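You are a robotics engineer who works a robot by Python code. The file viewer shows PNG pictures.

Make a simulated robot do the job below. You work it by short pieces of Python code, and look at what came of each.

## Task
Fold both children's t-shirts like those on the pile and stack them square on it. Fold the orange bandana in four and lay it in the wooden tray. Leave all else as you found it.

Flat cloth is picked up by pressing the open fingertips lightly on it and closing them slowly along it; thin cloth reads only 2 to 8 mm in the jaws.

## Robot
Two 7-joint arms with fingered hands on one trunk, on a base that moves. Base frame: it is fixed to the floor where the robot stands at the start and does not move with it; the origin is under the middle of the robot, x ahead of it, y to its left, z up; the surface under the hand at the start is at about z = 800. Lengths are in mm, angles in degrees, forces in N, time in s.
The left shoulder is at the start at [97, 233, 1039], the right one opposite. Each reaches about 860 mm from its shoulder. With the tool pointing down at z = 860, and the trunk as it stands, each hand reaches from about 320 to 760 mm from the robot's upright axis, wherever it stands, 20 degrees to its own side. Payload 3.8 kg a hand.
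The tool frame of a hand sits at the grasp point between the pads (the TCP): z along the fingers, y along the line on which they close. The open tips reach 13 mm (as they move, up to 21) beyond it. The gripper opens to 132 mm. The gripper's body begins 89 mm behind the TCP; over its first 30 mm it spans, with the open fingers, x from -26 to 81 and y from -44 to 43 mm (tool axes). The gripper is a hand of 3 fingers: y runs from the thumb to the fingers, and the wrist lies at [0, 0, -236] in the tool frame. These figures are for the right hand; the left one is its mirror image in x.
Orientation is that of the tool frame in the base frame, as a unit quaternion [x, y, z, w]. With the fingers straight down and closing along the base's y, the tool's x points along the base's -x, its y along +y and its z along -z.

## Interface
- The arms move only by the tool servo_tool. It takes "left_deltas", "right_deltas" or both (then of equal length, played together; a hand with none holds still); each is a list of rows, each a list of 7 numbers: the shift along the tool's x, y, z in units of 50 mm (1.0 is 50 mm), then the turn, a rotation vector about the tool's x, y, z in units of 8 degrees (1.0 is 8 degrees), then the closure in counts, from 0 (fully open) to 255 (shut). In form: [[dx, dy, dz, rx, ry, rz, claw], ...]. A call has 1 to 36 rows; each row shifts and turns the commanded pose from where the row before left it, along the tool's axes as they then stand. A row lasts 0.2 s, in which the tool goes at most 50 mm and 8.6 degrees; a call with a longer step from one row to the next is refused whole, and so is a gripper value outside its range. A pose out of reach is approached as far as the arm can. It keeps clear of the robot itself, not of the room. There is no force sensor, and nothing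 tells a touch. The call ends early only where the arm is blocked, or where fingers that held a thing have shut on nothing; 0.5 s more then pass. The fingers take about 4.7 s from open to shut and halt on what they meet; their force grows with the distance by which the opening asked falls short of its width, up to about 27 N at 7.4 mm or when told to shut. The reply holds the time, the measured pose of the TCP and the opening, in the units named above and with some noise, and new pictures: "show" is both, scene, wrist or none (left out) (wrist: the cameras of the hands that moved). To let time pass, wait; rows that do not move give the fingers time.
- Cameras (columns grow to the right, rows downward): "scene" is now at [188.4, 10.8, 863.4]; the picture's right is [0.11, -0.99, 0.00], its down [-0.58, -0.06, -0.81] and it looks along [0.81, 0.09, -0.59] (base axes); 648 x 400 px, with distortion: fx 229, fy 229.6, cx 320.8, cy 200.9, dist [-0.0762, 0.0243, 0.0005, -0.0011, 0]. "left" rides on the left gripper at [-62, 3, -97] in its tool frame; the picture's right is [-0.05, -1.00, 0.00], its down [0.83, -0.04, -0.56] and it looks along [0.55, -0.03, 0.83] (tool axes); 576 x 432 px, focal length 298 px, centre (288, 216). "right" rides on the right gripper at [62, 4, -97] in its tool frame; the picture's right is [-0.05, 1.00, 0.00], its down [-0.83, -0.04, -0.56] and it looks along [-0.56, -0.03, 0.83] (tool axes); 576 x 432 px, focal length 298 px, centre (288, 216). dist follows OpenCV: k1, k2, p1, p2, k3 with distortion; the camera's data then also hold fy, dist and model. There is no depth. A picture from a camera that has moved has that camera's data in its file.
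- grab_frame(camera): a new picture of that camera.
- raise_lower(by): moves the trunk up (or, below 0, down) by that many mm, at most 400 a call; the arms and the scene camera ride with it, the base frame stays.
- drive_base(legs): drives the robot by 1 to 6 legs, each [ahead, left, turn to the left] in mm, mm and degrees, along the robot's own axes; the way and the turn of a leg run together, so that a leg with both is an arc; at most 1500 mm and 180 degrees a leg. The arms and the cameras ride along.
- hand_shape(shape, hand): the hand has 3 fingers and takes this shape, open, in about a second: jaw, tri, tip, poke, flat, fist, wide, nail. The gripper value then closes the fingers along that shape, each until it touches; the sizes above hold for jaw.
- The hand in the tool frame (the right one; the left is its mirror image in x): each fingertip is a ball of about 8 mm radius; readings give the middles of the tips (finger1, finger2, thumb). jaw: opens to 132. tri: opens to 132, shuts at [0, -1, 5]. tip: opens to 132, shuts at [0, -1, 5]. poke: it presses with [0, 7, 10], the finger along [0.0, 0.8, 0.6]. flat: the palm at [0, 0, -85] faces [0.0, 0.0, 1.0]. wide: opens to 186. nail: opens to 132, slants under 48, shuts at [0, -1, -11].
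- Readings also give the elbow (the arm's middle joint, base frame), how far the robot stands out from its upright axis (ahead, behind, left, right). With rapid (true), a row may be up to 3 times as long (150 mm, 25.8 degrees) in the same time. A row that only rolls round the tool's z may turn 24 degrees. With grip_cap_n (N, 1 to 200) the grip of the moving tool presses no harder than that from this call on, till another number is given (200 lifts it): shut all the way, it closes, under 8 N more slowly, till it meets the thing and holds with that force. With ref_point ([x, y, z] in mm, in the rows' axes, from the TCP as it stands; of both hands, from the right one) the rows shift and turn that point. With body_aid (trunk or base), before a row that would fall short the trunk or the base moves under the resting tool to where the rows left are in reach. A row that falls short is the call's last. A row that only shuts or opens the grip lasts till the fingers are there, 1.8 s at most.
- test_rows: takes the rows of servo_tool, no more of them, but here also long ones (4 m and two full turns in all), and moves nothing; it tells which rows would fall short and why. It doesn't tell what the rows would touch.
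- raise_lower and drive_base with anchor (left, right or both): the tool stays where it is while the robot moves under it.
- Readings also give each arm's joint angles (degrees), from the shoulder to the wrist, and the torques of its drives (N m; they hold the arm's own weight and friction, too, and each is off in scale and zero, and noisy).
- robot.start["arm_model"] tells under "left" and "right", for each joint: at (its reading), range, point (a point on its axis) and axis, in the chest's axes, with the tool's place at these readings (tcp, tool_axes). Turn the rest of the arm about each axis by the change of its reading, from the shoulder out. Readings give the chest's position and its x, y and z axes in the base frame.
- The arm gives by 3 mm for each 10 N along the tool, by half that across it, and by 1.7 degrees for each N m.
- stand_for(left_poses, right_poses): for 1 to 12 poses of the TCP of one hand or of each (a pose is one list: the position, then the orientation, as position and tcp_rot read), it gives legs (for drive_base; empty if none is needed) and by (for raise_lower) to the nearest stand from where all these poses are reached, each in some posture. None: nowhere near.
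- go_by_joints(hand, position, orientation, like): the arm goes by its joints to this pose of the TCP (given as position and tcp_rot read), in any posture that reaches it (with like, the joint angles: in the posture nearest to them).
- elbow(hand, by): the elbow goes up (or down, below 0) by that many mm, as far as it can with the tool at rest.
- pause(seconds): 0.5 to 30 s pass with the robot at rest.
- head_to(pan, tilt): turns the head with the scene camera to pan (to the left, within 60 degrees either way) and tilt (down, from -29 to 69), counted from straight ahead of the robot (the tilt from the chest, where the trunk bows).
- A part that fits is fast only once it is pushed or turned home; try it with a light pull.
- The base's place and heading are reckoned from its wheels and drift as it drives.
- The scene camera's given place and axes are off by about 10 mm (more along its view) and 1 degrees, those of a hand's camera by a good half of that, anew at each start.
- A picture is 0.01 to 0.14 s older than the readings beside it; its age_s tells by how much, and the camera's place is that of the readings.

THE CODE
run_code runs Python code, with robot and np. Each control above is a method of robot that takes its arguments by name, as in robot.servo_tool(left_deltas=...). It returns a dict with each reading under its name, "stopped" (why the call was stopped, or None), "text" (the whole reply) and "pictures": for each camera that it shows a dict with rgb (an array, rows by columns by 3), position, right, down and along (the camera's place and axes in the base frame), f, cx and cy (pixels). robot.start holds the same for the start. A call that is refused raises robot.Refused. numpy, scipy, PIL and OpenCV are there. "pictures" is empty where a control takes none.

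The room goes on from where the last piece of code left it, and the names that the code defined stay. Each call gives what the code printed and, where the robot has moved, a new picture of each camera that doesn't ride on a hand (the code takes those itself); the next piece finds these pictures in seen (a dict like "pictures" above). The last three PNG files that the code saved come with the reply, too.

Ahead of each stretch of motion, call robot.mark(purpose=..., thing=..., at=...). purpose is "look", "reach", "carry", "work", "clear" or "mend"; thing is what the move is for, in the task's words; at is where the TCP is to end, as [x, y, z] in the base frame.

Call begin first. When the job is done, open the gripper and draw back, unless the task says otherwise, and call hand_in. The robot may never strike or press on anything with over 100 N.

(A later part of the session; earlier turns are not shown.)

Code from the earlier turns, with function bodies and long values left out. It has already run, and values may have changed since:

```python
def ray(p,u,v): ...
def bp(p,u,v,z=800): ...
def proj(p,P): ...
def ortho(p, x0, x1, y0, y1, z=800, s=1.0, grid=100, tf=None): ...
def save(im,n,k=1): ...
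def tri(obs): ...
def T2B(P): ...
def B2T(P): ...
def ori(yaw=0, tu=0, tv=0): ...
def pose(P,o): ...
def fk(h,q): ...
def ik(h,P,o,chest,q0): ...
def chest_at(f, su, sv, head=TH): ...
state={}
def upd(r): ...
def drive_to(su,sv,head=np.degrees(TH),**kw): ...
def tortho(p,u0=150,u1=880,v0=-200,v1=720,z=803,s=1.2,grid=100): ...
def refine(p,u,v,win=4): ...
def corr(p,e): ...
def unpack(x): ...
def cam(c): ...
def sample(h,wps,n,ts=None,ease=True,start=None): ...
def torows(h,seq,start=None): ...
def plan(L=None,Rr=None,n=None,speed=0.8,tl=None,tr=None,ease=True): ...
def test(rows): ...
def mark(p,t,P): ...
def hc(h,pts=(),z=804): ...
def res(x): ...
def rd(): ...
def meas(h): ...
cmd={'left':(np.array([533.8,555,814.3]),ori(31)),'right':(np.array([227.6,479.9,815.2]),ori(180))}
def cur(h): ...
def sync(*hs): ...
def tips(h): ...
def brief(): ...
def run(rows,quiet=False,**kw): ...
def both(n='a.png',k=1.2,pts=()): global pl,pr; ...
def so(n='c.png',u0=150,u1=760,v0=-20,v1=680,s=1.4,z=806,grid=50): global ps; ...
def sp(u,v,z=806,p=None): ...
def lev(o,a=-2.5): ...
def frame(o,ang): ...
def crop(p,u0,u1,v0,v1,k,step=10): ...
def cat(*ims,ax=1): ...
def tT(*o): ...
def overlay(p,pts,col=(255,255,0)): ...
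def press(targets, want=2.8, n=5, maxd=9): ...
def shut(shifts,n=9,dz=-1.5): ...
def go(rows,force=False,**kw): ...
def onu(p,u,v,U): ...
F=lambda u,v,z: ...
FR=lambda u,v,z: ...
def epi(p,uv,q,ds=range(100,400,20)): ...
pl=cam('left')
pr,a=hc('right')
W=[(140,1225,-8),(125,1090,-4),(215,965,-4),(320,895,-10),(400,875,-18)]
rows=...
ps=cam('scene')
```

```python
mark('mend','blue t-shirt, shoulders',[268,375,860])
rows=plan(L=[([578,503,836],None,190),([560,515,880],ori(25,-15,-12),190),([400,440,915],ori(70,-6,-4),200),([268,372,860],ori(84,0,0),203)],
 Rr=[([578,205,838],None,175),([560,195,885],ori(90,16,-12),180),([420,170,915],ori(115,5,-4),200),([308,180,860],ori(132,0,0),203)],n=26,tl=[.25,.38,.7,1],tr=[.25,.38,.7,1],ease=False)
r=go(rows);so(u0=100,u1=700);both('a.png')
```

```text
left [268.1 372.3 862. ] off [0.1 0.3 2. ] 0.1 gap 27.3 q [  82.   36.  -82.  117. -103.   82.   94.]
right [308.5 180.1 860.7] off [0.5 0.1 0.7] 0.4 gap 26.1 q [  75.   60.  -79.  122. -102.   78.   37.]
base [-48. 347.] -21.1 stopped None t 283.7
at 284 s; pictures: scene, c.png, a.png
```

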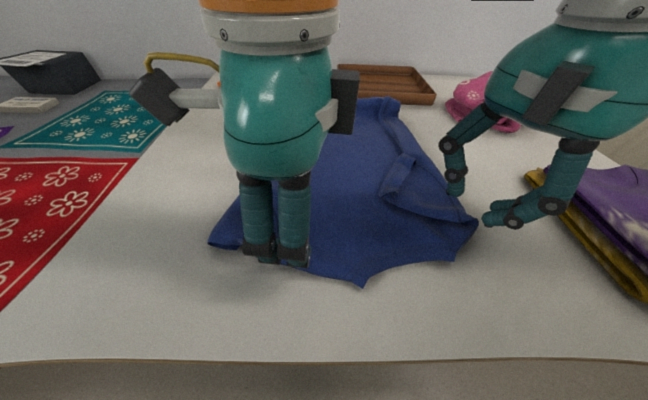

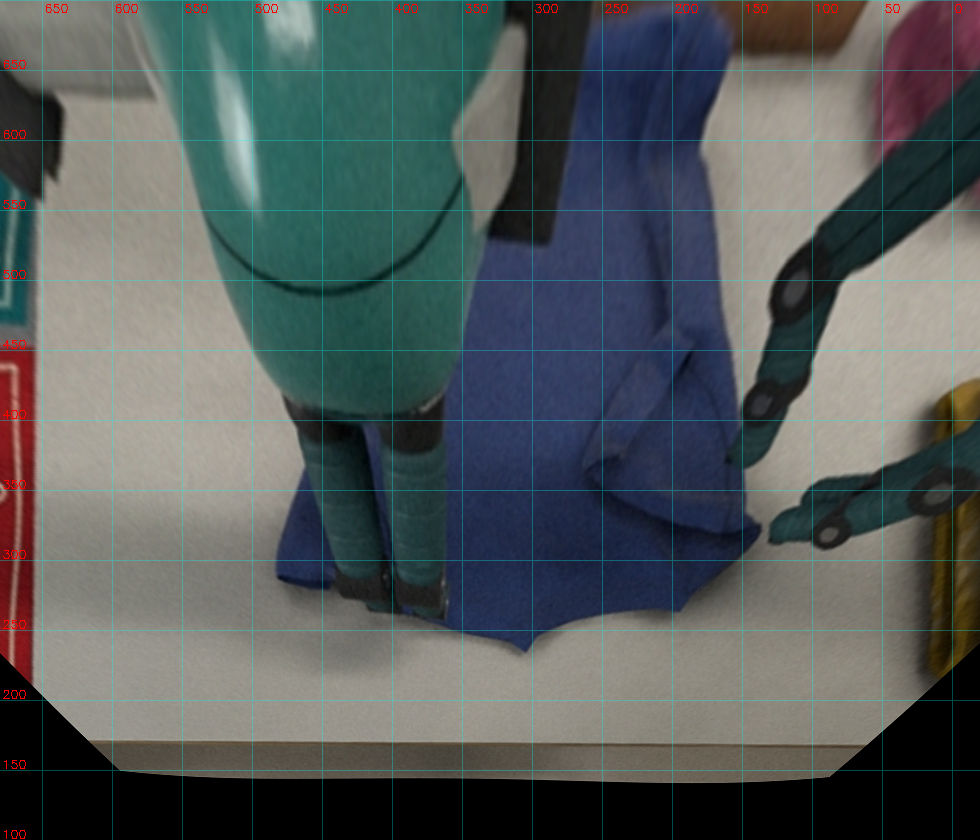

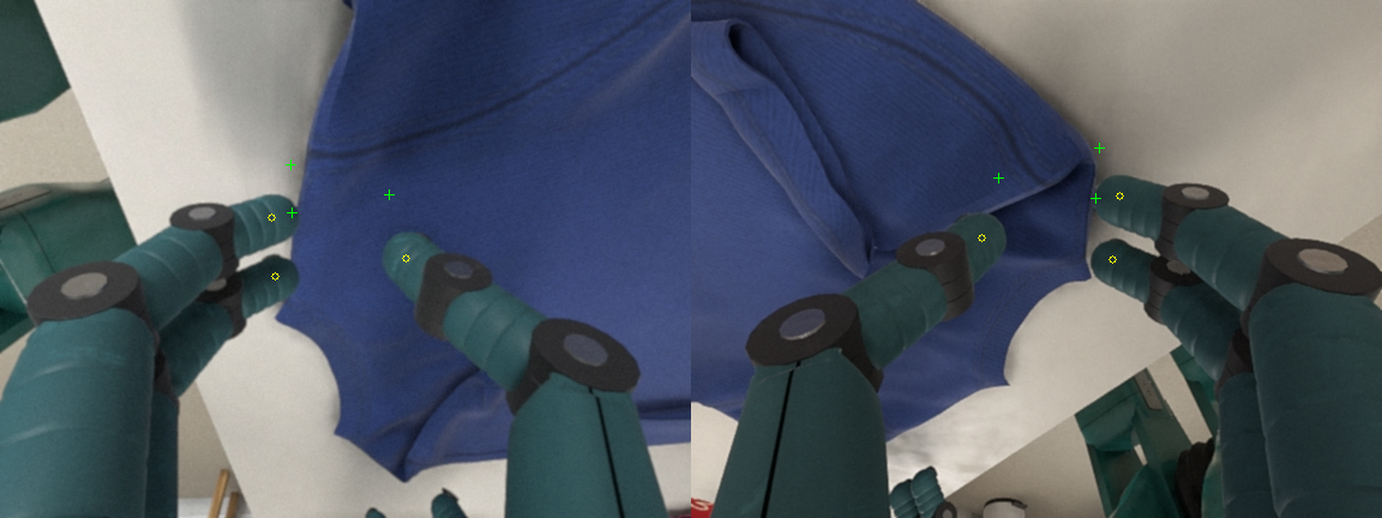

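```python
def shut(shifts,n=9,dz=-1.5,cap=12):
    W={h:[(cmd[h][0]+np.r_[s[:2],dz],None,255)] for h,s in shifts.items()}
    run(plan(L=W.get('left'),Rr=W.get('right'),n=n,ease=False),quiet=True,grip_cap_n=cap);print('gaps',{h:state[h+'_finger_gap'] for h in shifts})
mark('mend','blue t-shirt, shoulders',[280,355,840])
press({'left':([274,355,818],lev(ori(82),-1.5),205),'right':([300.5,200,817],lev(ori(132),-2),205)},want=3.2)
shut({'left':[8,-1,0],'right':[6,5,0]})
r=run(plan(L=[(cmd['left'][0]+[4,0,25],)],Rr=[(cmd['right'][0]+[4,0,25],)],n=3));both('a.png')
```

```text
press {'left': np.float64(5.5), 'right': np.float64(2.2)} {'left': np.float64(820.3), 'right': np.float64(816.0)}
gaps {'left': 9.3, 'right': 2.1}
left [286.5 354.1 841.1] off [0.5 0.1 2.8] 0.3 gap 6.0 q [  81.   32.  -83.  109. -103.   81.   87.]
right [310.  205.4 839.7] off [-0.5  0.4  2.4] 0.4 gap 0.9 q [  74.   54.  -80.  118. -104.   79.   39.]
base [-48. 347.] -21.1 stopped None t 290.4
at 290 s; pictures: scene, a.png
```

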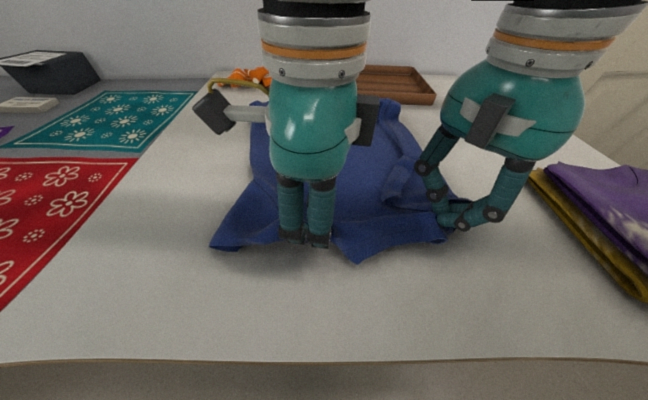

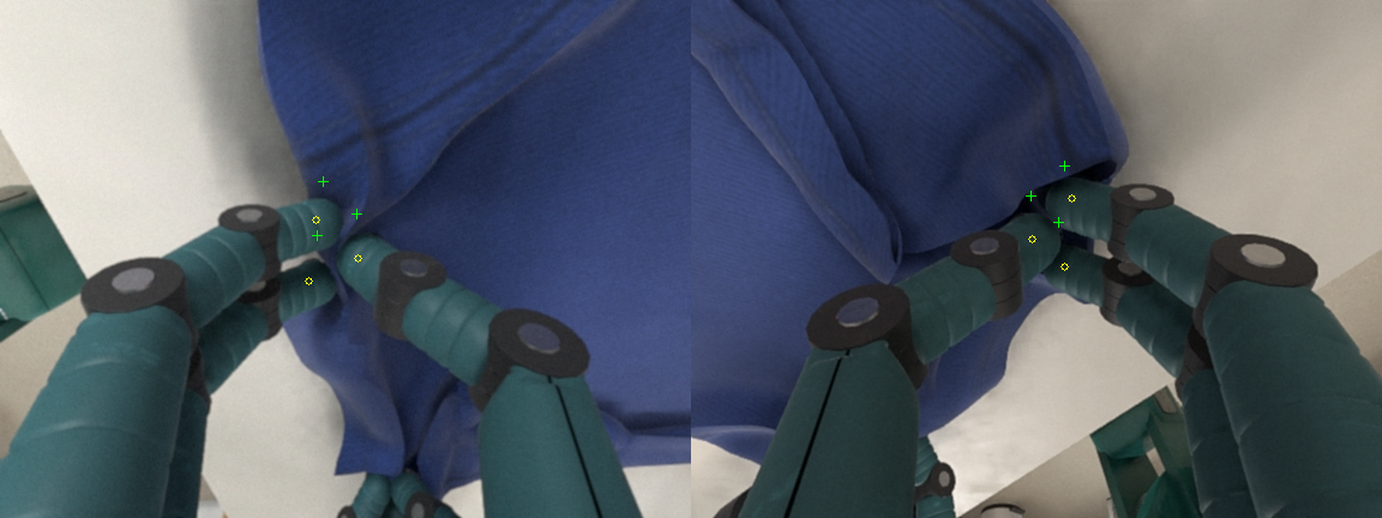

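```python
mark('mend','blue t-shirt, hang by the shoulders',[330,215,930])
r=go(plan(L=[([320,365,930],ori(88,-5,-4))],Rr=[([330,215,930],ori(115,5,-4))],speed=0.5));both('a.png')
```

```text
left [319.3 364.4 932.4] off [-0.7 -0.6  2.4] 0.2 gap 5.4 q [ 87.  40. -74. 115. -98.  83.  90.]
right [329.1 215.4 931.4] off [-0.9  0.4  1.4] 0.1 gap 0.9 q [ 80.  60. -72. 123. -96.  80.  55.]
base [-48. 347.] -21.1 stopped None t 292.1
at 292 s; pictures: scene, a.png
```

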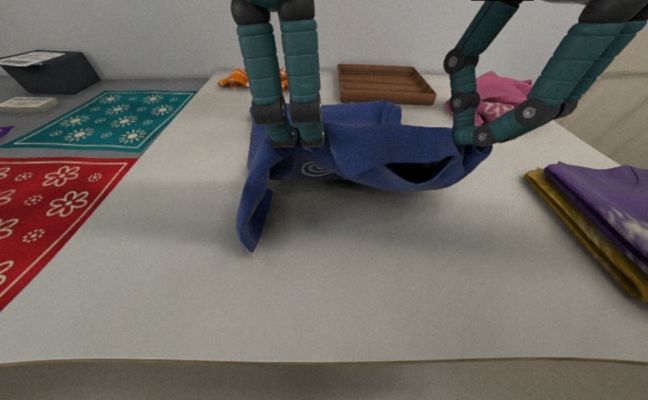

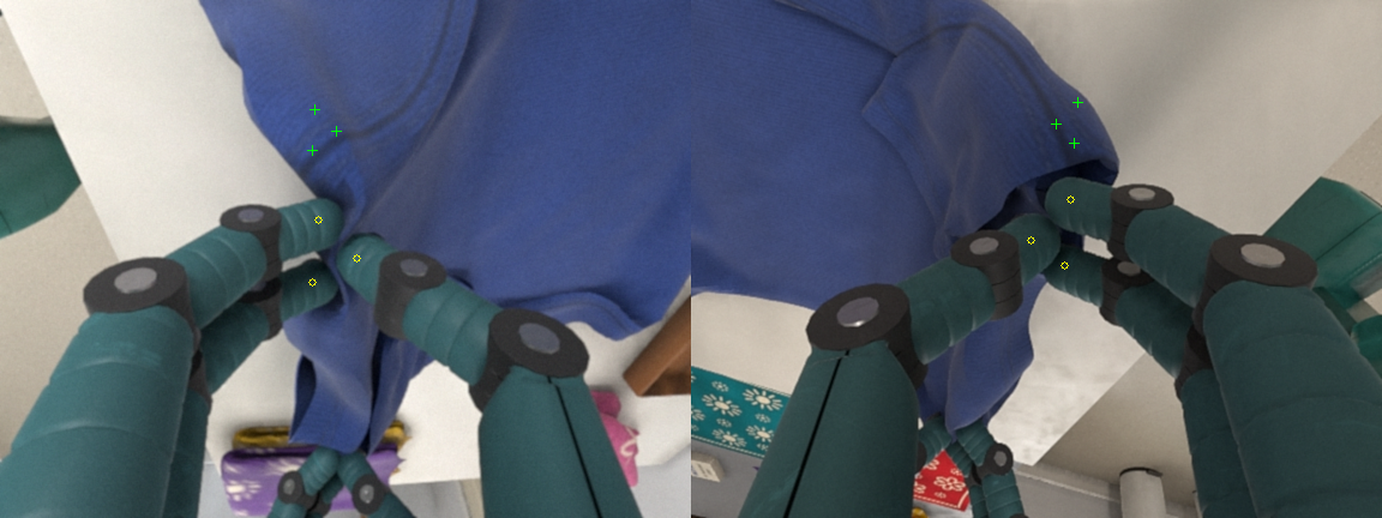

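```python
mark('mend','blue t-shirt, hang by the shoulders',[520,272,1300])
r=go(plan(L=[([430,395,1090],ori(90,-6,-10)),([520,428,1300],ori(90,-6,-28))],Rr=[([432,243,1090],ori(105,6,-10)),([520,272,1300],ori(100,6,-28))],speed=0.8))
r=upd(robot.head_to(pan=0,tilt=12))
ps=cam('scene');both('a.png');save(crop(ps,190,450,0,300,3,20),'b.png')
```

```text
left [ 520.3  428.2 1302.5] off [0.3 0.2 2.5] 0.2 gap 5.4 q [118.  45. -61.  70. -91.  97.  52.]
right [ 519.4  272.6 1301.7] off [-0.6  0.6  1.7] 0.1 gap 0.3 q [118.  44. -61.  70. -92.  97.  43.]
base [-48. 347.] -21.1 stopped None t 295.9
at 298 s; pictures: scene, a.png, b.png
```

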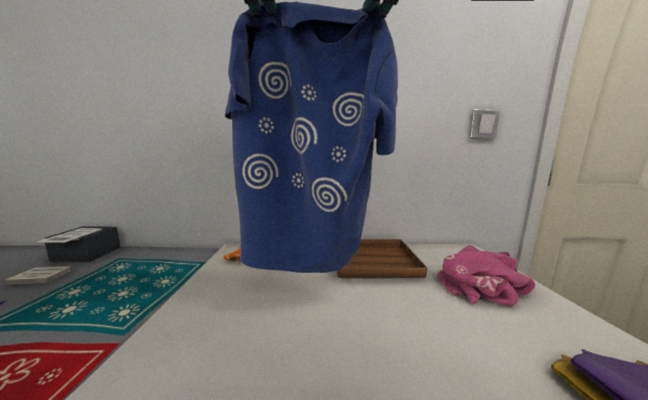

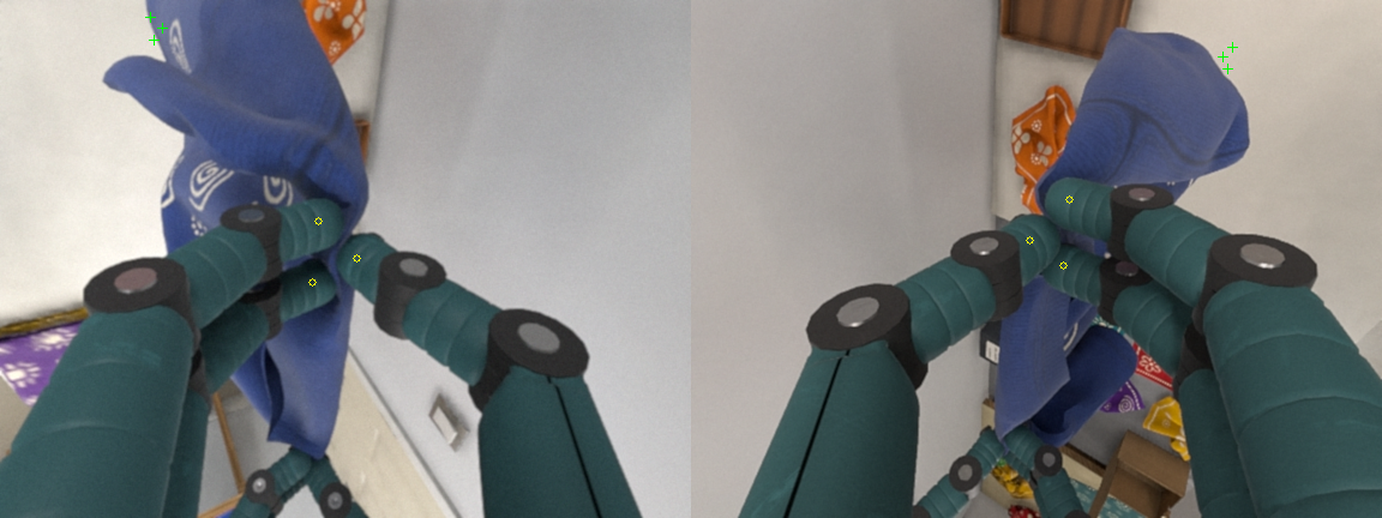

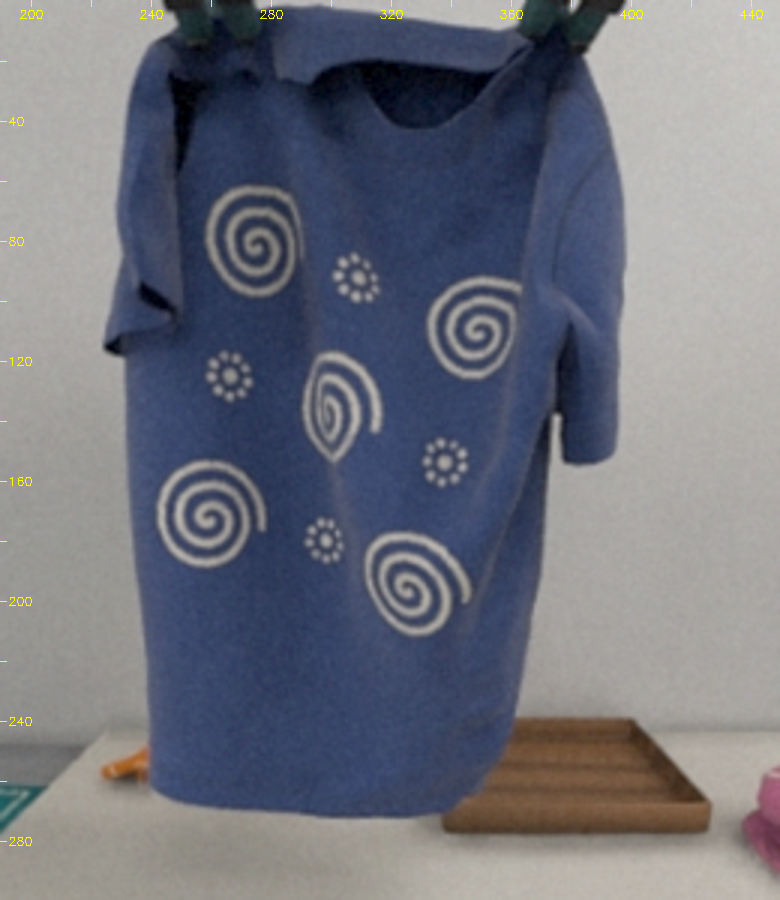

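```python
mark('mend','blue t-shirt, lay it face down',[195,272,828])
W=[(625,1290,-40),(610,1232,-36),(520,1150,-22),(400,1030,-6),(280,905,0),(196,828,6)]
yl=[80,65,55,55,65,80]
rows=plan(L=[([u,440+(10 if i>3 else 0),z],ori(y,-6,t)) for i,((u,z,t),y) in enumerate(zip(W,yl))],Rr=[([u,284+(10 if i>3 else 0),z],ori(100,6,t)) for i,(u,z,t) in enumerate(W)],speed=0.75)
r=go(rows)
r=upd(robot.head_to(pan=0,tilt=45))
so(u0=100,u1=700);both('a.png')
```

```text
left [196.1 449.3 829.8] off [ 0.1 -0.7  1.8] 0.2 gap 5.4 q [  69.   52.  -82.  134. -109.   76.   87.]
right [195.4 295.4 830.3] off [-0.6  1.4  2.3] 0.3 gap 0.3 q [  72.   43.  -83.  130. -109.   77.   92.]
base [-48. 347.] -21.1 stopped None t 303.6
at 305 s; pictures: scene, c.png, a.png
```

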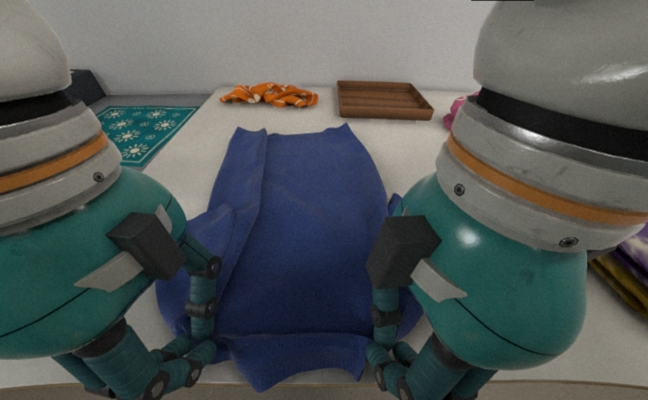

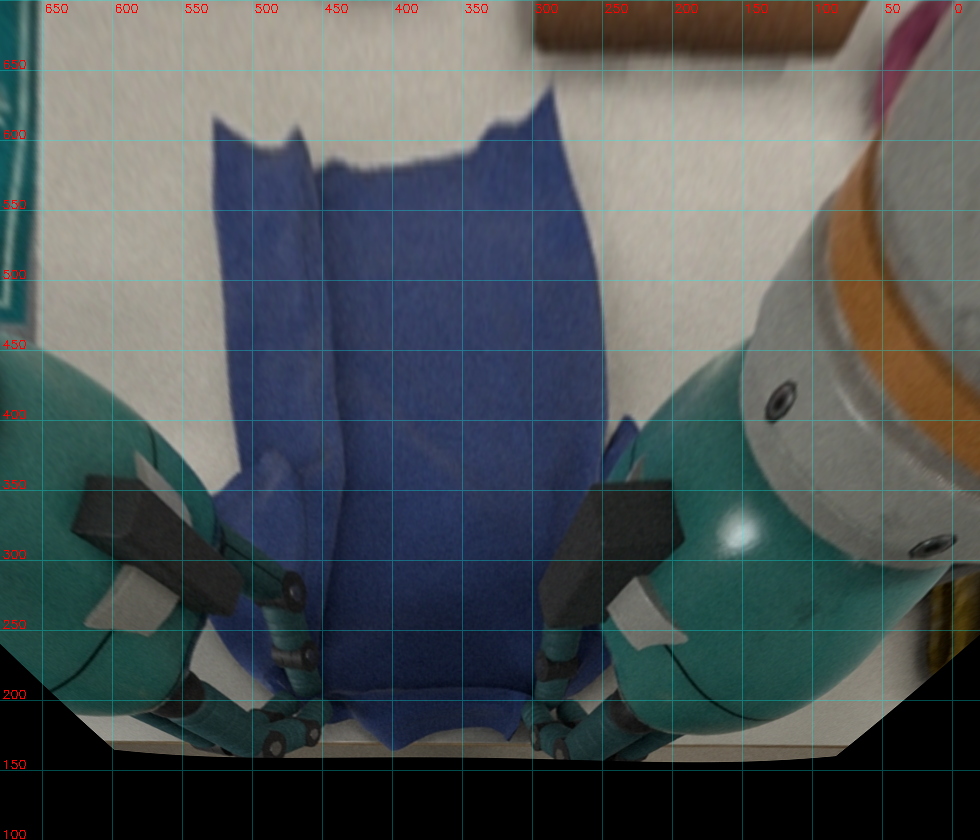

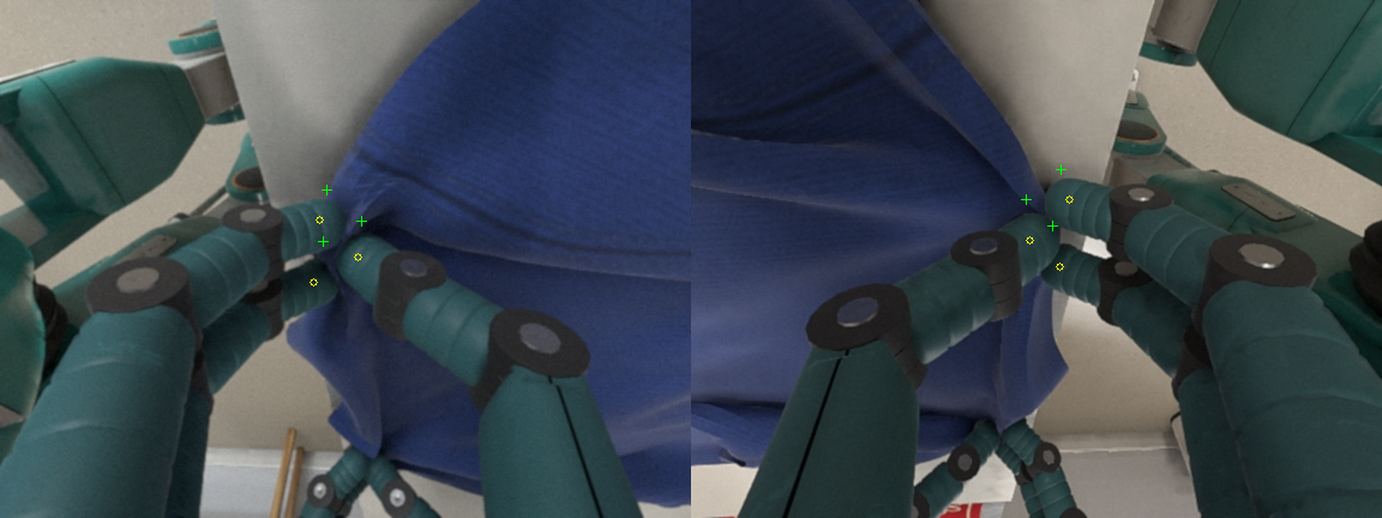

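```python
mark('clear','blue t-shirt',[340,150,1010])
r=go(plan(L=[([197,451,832],None,205),([215,480,880],ori(85,-8,2),200),([340,560,1010],ori(90,-8,0),150)],Rr=[([197,293,832],None,205),([215,262,880],ori(95,8,2),200),([340,190,1010],ori(90,8,0),150)],n=16,tl=[.3,.5,1],tr=[.3,.5,1],ease=False))
so(u0=130,u1=700,v0=120,v1=640,s=1.6);both('a.png')
```

```text
left [ 340.7  559.3 1012.6] off [ 0.7 -0.7  2.6] 0.1 gap 53.7 q [ 83.  76. -64. 119. -78.  83.  61.]
right [ 339.2  190.1 1011.4] off [-0.8  0.1  1.4] 0.3 gap 54.0 q [ 86.  67. -65. 118. -79.  84.  70.]
base [-48. 347.] -21.1 stopped None t 309.5
at 310 s; pictures: scene, c.png, a.png
```

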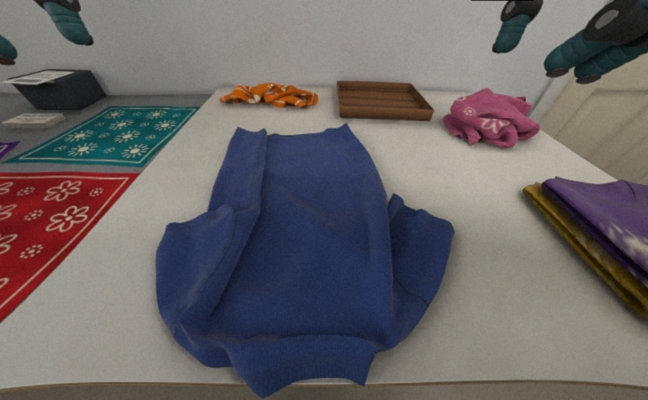

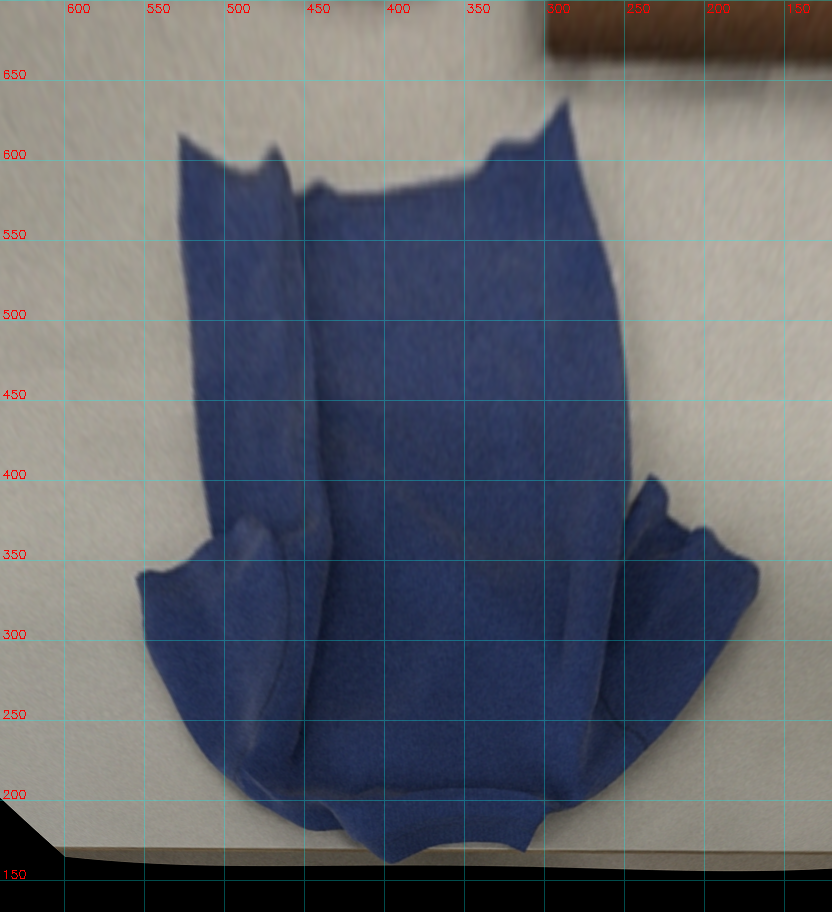

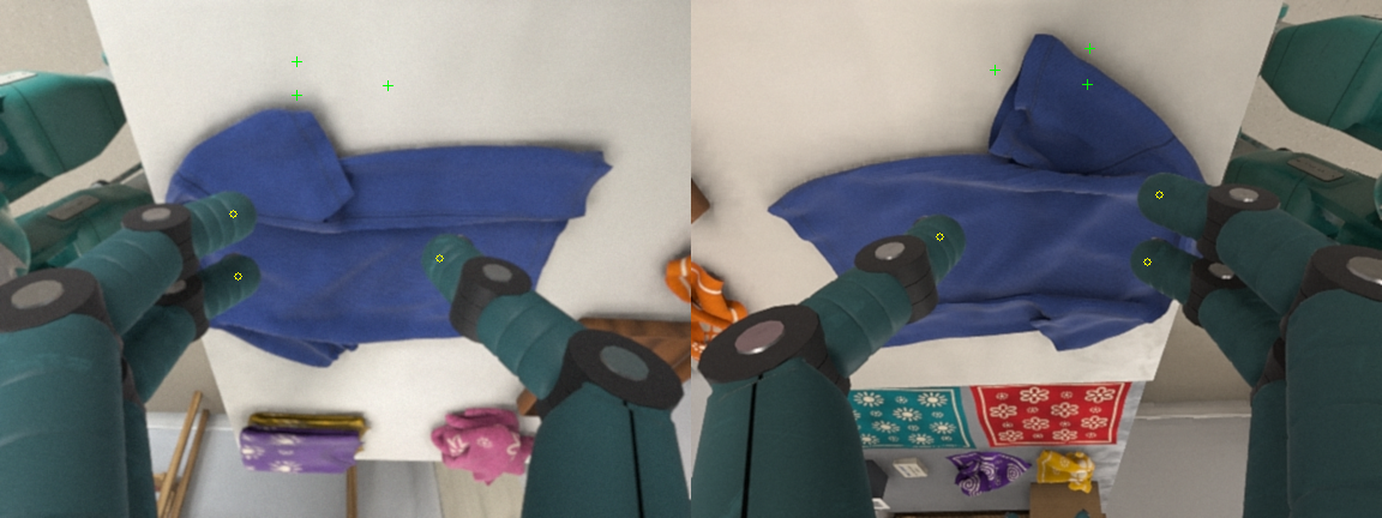

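```python
def press(targets,want=2.5,n=5,pre=12,via=None):
    # hover first (free air) to learn the offset, then go down till the arm gives by `want`
    W={h:((via or {}).get(h,[])+[(np.array(P)+[0,0,pre],o,c)]) for h,(P,o,c) in targets.items()}
    go(plan(L=W.get('left'),Rr=W.get('right'),speed=1.1),quiet=True)
    for h in targets:
        d=meas(h)[0]-cmd[h][0];cmd[h]=(cmd[h][0]+np.clip(d,-3,3),cmd[h][1])
    W={h:[(np.array(P)-[0,0,want],)] for h,(P,o,c) in targets.items()}
    run(plan(L=W.get('left'),Rr=W.get('right'),n=3),quiet=True)
    for it in range(3):
        off={h:meas(h)[0][2]-cmd[h][0][2] for h in targets};print('press',{h:(round(float(v),1),round(float(meas(h)[0][2]),1)) for h,v in off.items()})
        need={h:(want-v+(1.5 if v<0.7 else 0)) for h,v in off.items() if v<want-1.0 or v>want+2.5}
        if not need: break
        W={h:[(cmd[h][0]-[0,0,d],)] for h,d in need.items()}
        run(plan(L=W.get('left'),Rr=W.get('right'),n=1),quiet=True)
mark('work','blue t-shirt, spread the sleeves',[266,595,819])
press({'left':([315,534,820],lev(ori(70),-2),215),'right':([322,196,818],lev(ori(110),-2),215)},want=2.0)
both('a.png')
r=run(plan(L=[([268,598,cmd['left'][0][2]-1],)],Rr=[([272,122,cmd['right'][0][2]],)],n=10))
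so(u0=130,u1=700,v0=60,v1=660,s=1.4)
```

```text
press {'left': (1.7, 819.7), 'right': (0.9, 816.9)}
press {'left': (1.5, 819.5), 'right': (1.0, 815.9)}
left [269.4 596.9 818.9] off [ 1.4 -1.1  1.9] 0.5 gap 21.3 q [  66.   73.  -82.  127. -107.   71.   51.]
right [271.9 123.8 815.7] off [-0.1  1.8  0.8] 0.4 gap 21.0 q [  67.   68.  -83.  126. -108.   73.   55.]
base [-48. 347.] -21.1 stopped None t 315.9
at 316 s; pictures: scene, a.png, c.png
```

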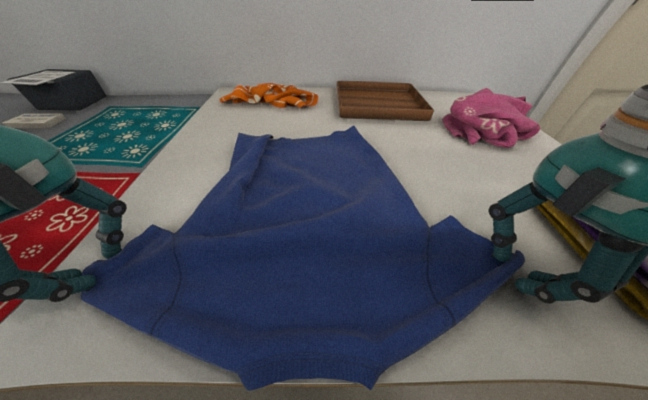

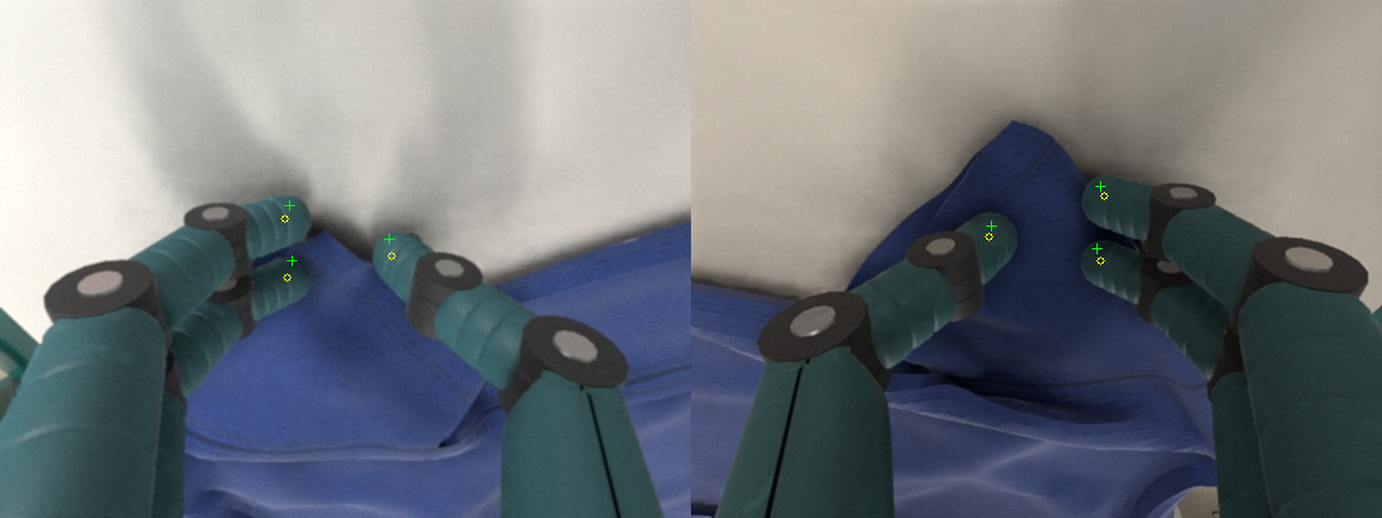

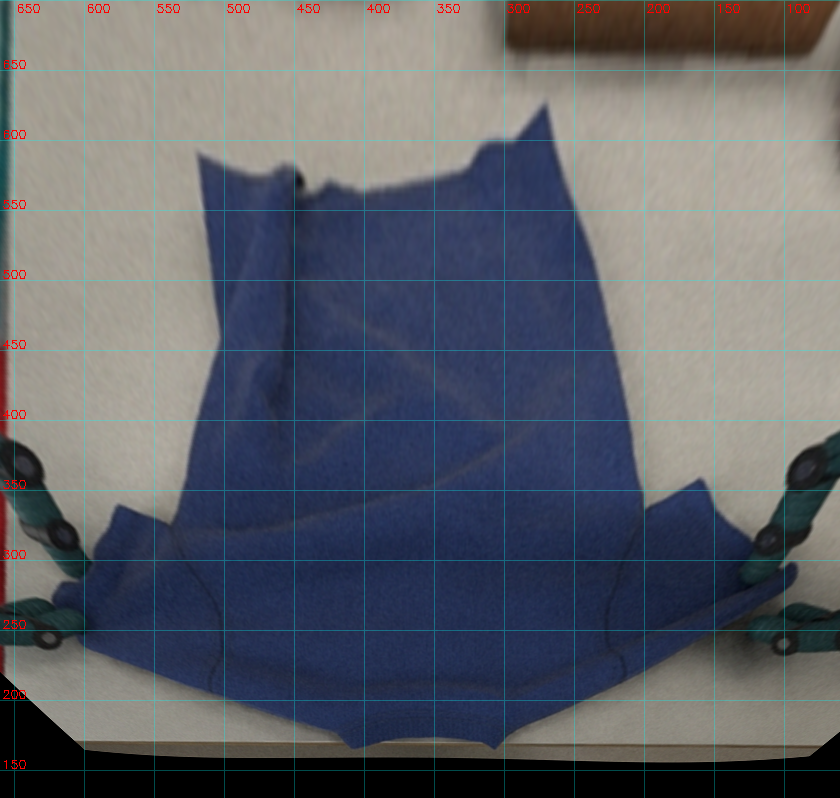

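```python
qL=np.array([72,43,-69,63,-88,53,-41.]);qR=np.array([72,43,-69,63,-88,53,-41.])
for f,su in[(0,-15),(0.4,-15)]:
  ch=chest_at(f,su,365);print('f',f)
  for h,P,o,nm in[('left',[575,515,818],ori(0),'Lhem start'),('left',[575,412,838],ori(0,45,-15),'Lhem end45/15'),('left',[575,412,838],ori(0,45,-30),'Lhem end45/30'),('left',[575,412,838],ori(0,30,-25),'30/25'),
     ('right',[575,515,818],ori(180),'R at Lhem'),('right',[575,515,818],ori(180,0,-20),'R at Lhem t20'),('right',[575,412,838],ori(180,55,0),'R end'),('right',[280,600,818],ori(150),'R at Lsleeve'),('right',[280,330,840],ori(210,45),'R sleeve end'),('left',[280,330,840],ori(30,45),'L sleeve end')]:
    q,e=ik(h,T2B(P),o,ch,qL);print('  ',nm,np.round(q),round(e))
```

```text
f 0
   Lhem start [ 82.  30. -80.  50. -92.  75. -54.] 0
   Lhem end45/15 [  88.  -13.  -97.   11. -119.   90.  -42.] 22
   Lhem end45/30 [  88.   -8. -105.   28. -123.   89.  -25.] 0
   30/25 [  91.    8.  -98.   51. -118.   84.  -19.] 0
   R at Lhem [ 93. -12. -89.  11. -81.  70. -50.] 60
   R at Lhem t20 [  92.  -16.  -88.   11. -100.   60.  -39.] 12
   R end [ 69.  16. -49.  32. -66.  63. -86.] 0
   R at Lsleeve [  91.  -13.  -84.   62. -100.   79.   34.] 0
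   R sleeve end [  51.   61.  -72.  127. -107.   36.  -50.] 0
   L sleeve end [ 95.  -9. -99.  68. -86. 110.  36.] 0
f 0.4
   Lhem start [ 93.  43. -76.  68. -92.  81. -45.] 0
   Lhem end45/15 [ 105.   -0.  -98.   34. -112.  101.  -33.] 0
   Lhem end45/30 [ 105.    7. -101.   57. -121.  101.  -15.] 0
   30/25 [ 105.   19.  -93.   69. -117.   94.  -14.] 0
   R at Lhem [108.  -9. -87.  11. -80.  78. -48.] 31
   R at Lhem t20 [ 105.    0.  -83.   41. -107.   71.  -23.] 0
   R end [ 75.  31. -50.  61. -69.  58. -67.] 0
   R at Lsleeve [112.  -6. -85.  73. -89.  78.  42.] 0
   R sleeve end [  55.   66.  -58.  139. -107.   45.  -42.] 0
   L sleeve end [113.  -3. -96.  80. -75. 110.  44.] 0
at 316 s; pictures: none, as the robot has not moved
```

```python
mark('reach','blue t-shirt, hem corners',[555,497,865])
r=go(plan(L=[([270,596,850],),([420,550,900],ori(35,0,-4),205),([525,482,872],ori(0,0,-4),205)],Rr=[([274,126,850],),([420,200,900],ori(145,0,-4),205),([535,262,872],ori(180,0,-6),205)],speed=1.1),quiet=True)
r=drive_to(-15,365);sync();brief()
both('a.png');so(u0=130,u1=700,v0=60,v1=660,s=1.4)
```

```text
left [557.2 500.1 873.1] off [0. 0. 0.] 0.0 gap 24.6 q [ 85.  38. -79.  68. -94.  77. -42.]
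right [566.9 280.3 872.5] off [0. 0. 0.] 0.0 gap 25.2 q [ 87.  31. -80.  62. -96.  76. -40.]
base [-15. 366.] -20.9 stopped None t 321.0
at 321 s; pictures: scene, a.png, c.png
```

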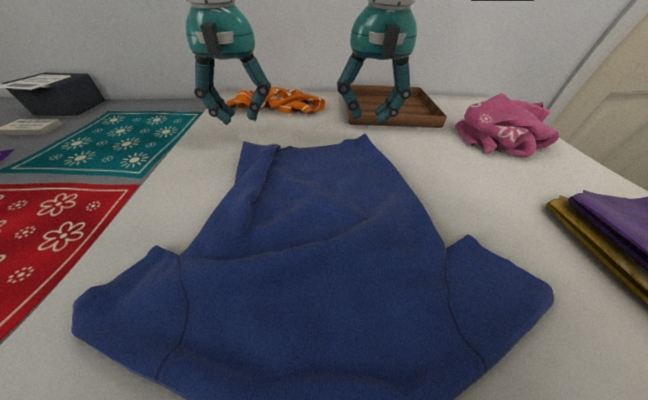

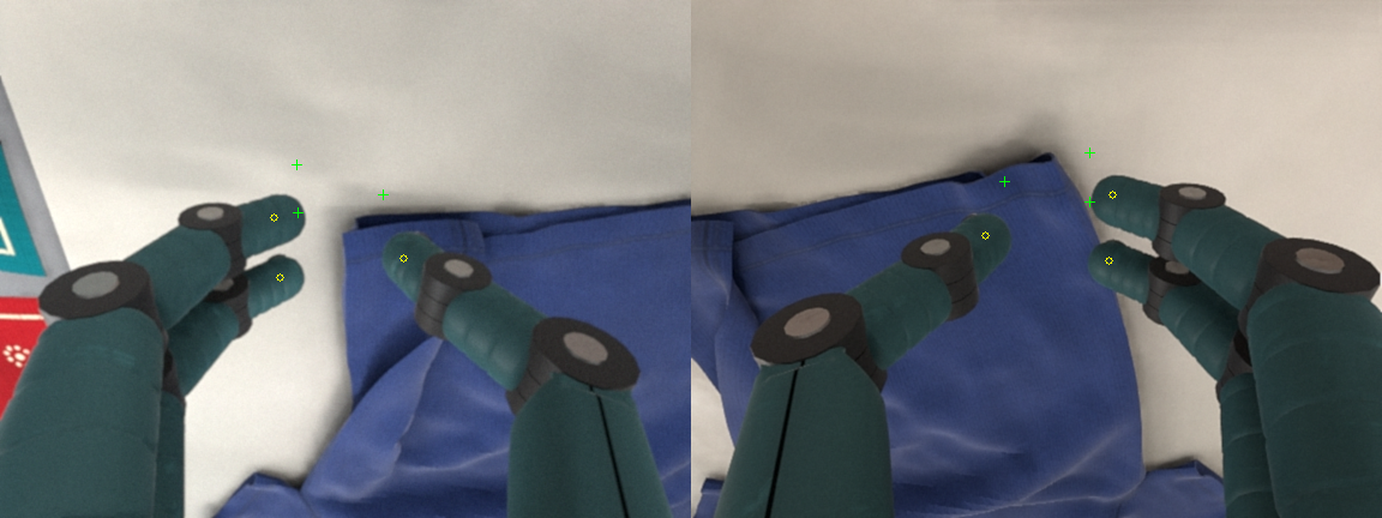

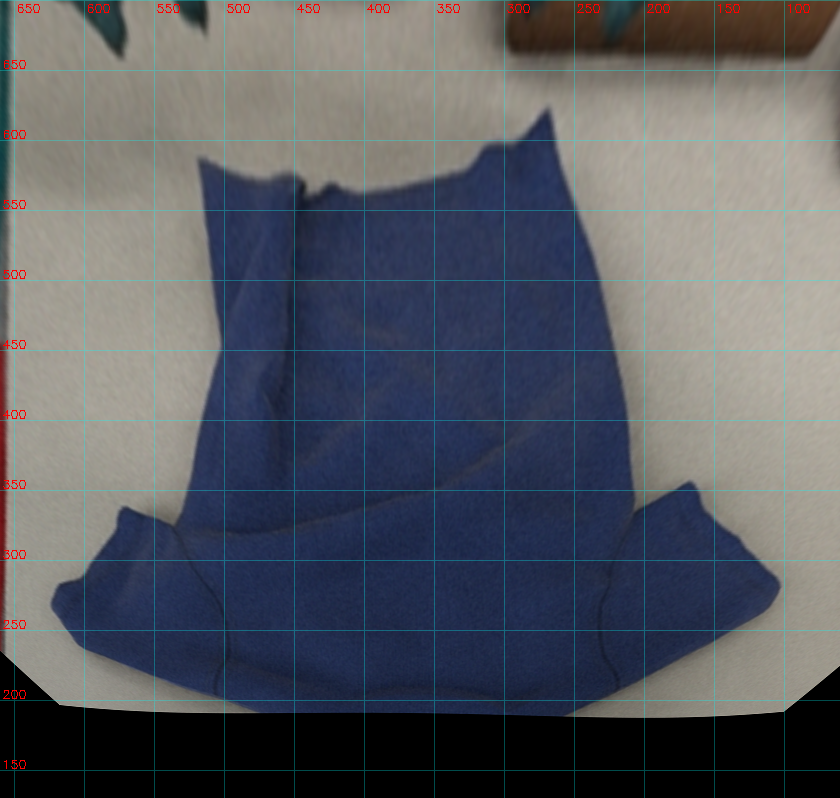

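```python
print(tT((pl,287,194),(ps,243,141)),tT((pr,300,129),(ps,365,133)),sp(400,186,815,pl),sp(333,210,815,pr))
cL=tT((pl,287,194),(ps,243,141))[0];cR=tT((pr,300,129),(ps,365,133))[0]
a=sp(287,194,cL[2],pl);b=sp(300,129,cR[2],pr);print(a,b)
mark('work','blue t-shirt, spread the hem',[565,520,819])
press({'left':([a[0]-20,a[1]-19,821],lev(ori(0),-2),228),'right':([b[0]-24,b[1]+12,817],lev(ori(185),-2),228)},want=2.0,pre=25)
both('a.png')
r=run(plan(L=[([572,522,cmd['left'][0][2]-2],)],Rr=[([578,216,cmd['right'][0][2]],)],n=11))
so(u0=130,u1=700,v0=60,v1=660,s=1.4);both('b.png')
```

```text
(array([546.2, 500.6, 829.8]), [array([-5.4,  1.5]), array([ 1.8, -0.1])]) (array([584.3, 278. , 826.8]), [array([2.9, 0.5]), array([-0.8, -0.1])]) [548.7 430.4 815. ] [533.2 260.4 815. ]
[547.2 497.7 829.8] [584.6 279.5 826.8]
press {'left': (2.8, 821.8), 'right': (1.7, 816.7)}
left [571.3 521.5 818.3] off [-0.7 -0.5  1.3] 0.4 gap 14.1 q [ 81.  31. -80.  51. -93.  76. -53.]
right [579.  216.2 816.5] off [1.  0.2 1.5] 0.1 gap 13.5 q [ 82.  28. -81.  46. -92.  76. -60.]
base [-15. 366.] -20.9 stopped None t 326.9
at 327 s; pictures: scene, a.png, c.png, b.png
```

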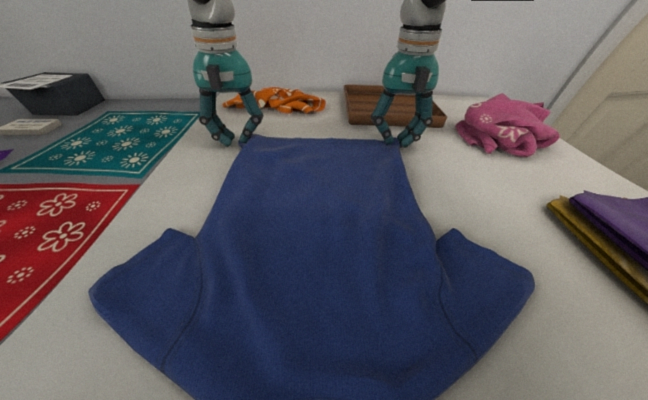

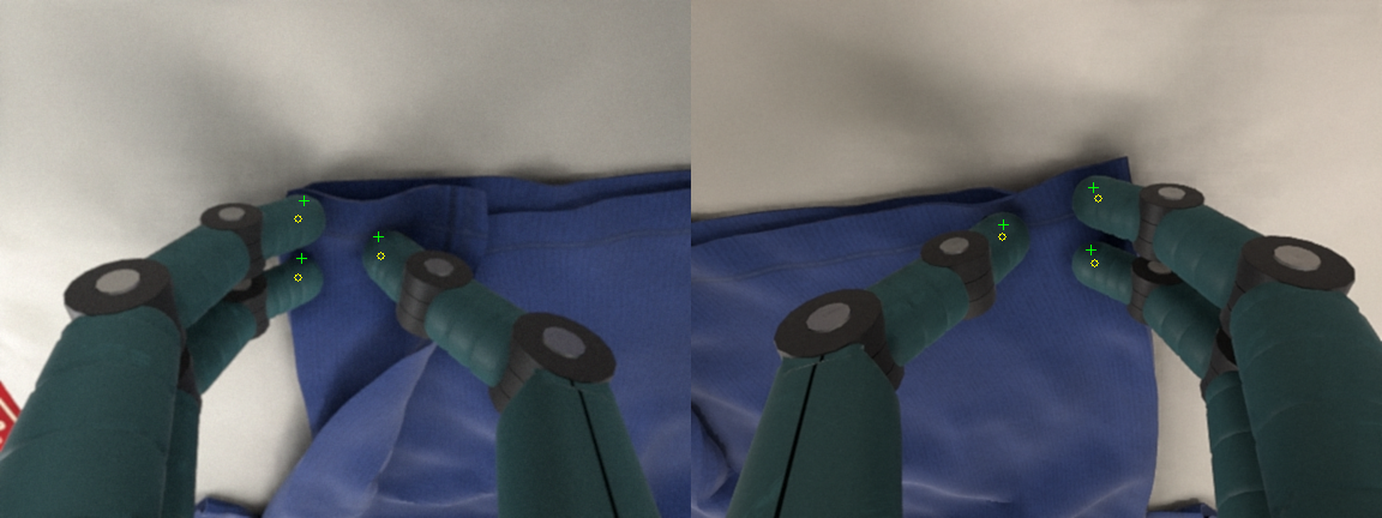

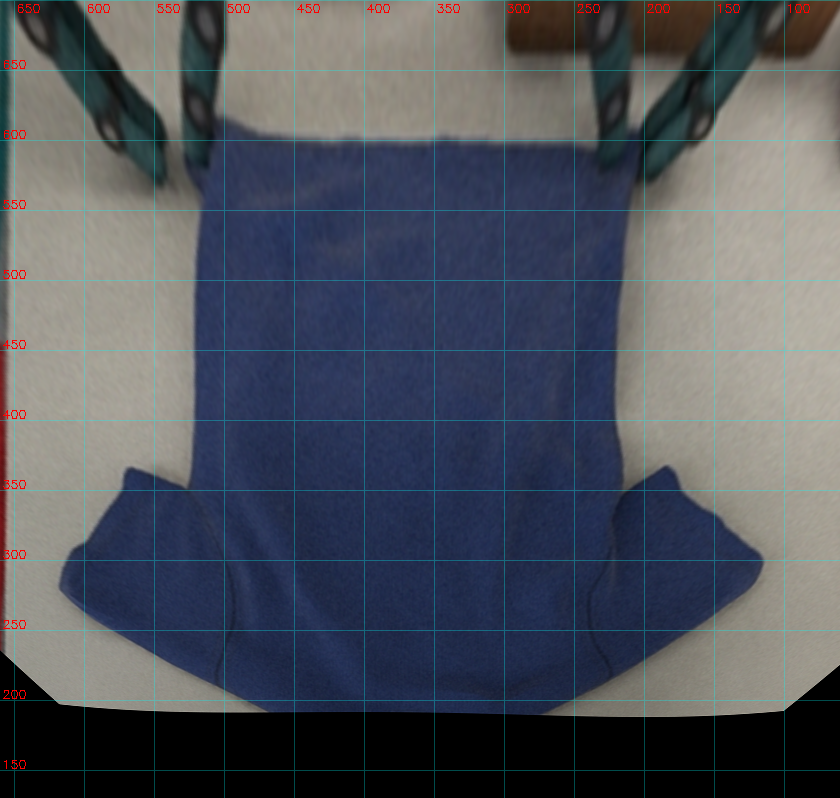

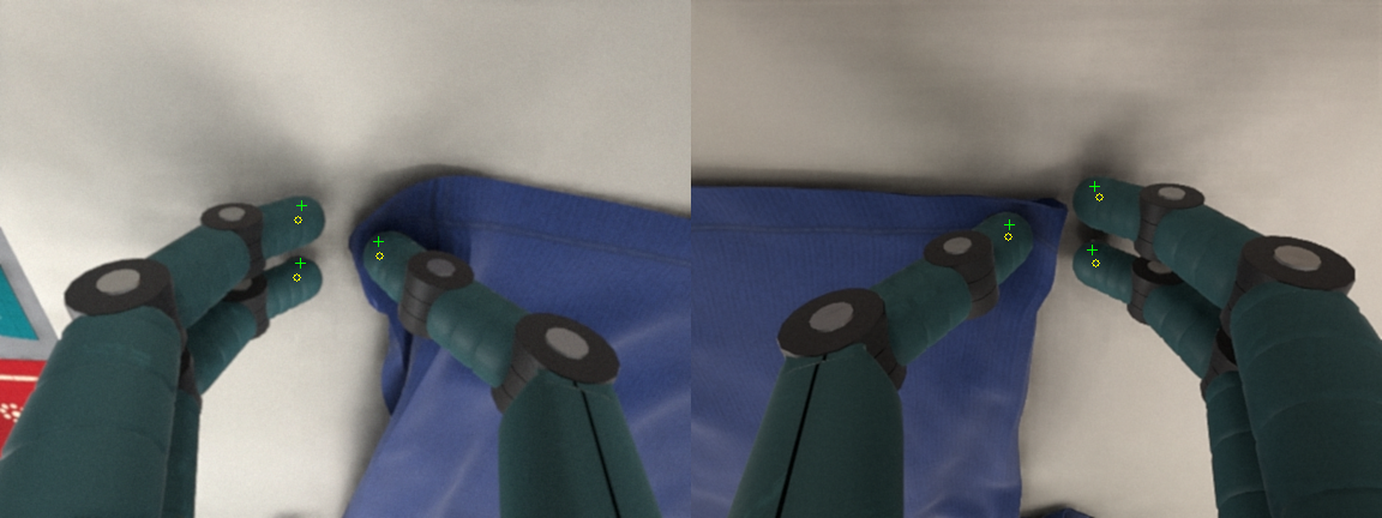

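```python
mark('reach','blue t-shirt, left hem corner and sleeve',[305,585,860])
r=go(plan(L=[([570,520,845],None,215),([565,505,865],ori(0,0,-3),206)],Rr=[([577,218,850],None,215),([450,400,900],ori(170,8,-8),206),([305,580,862],ori(152,4,0),206)],speed=1.1))
both('a.png');so(u0=130,u1=700,v0=60,v1=660,s=1.4)
```

```text
left [564.5 504.8 865.4] off [-0.5 -0.2  0.4] 0.2 gap 23.7 q [ 84.  36. -79.  64. -94.  77. -46.]
right [305.3 579.9 862.3] off [ 0.3 -0.1  0.3] 0.4 gap 22.2 q [  92.   -3.  -80.   73. -100.   79.   32.]
base [-15. 366.] -20.9 stopped None t 331.4
at 331 s; pictures: scene, a.png, c.png
```

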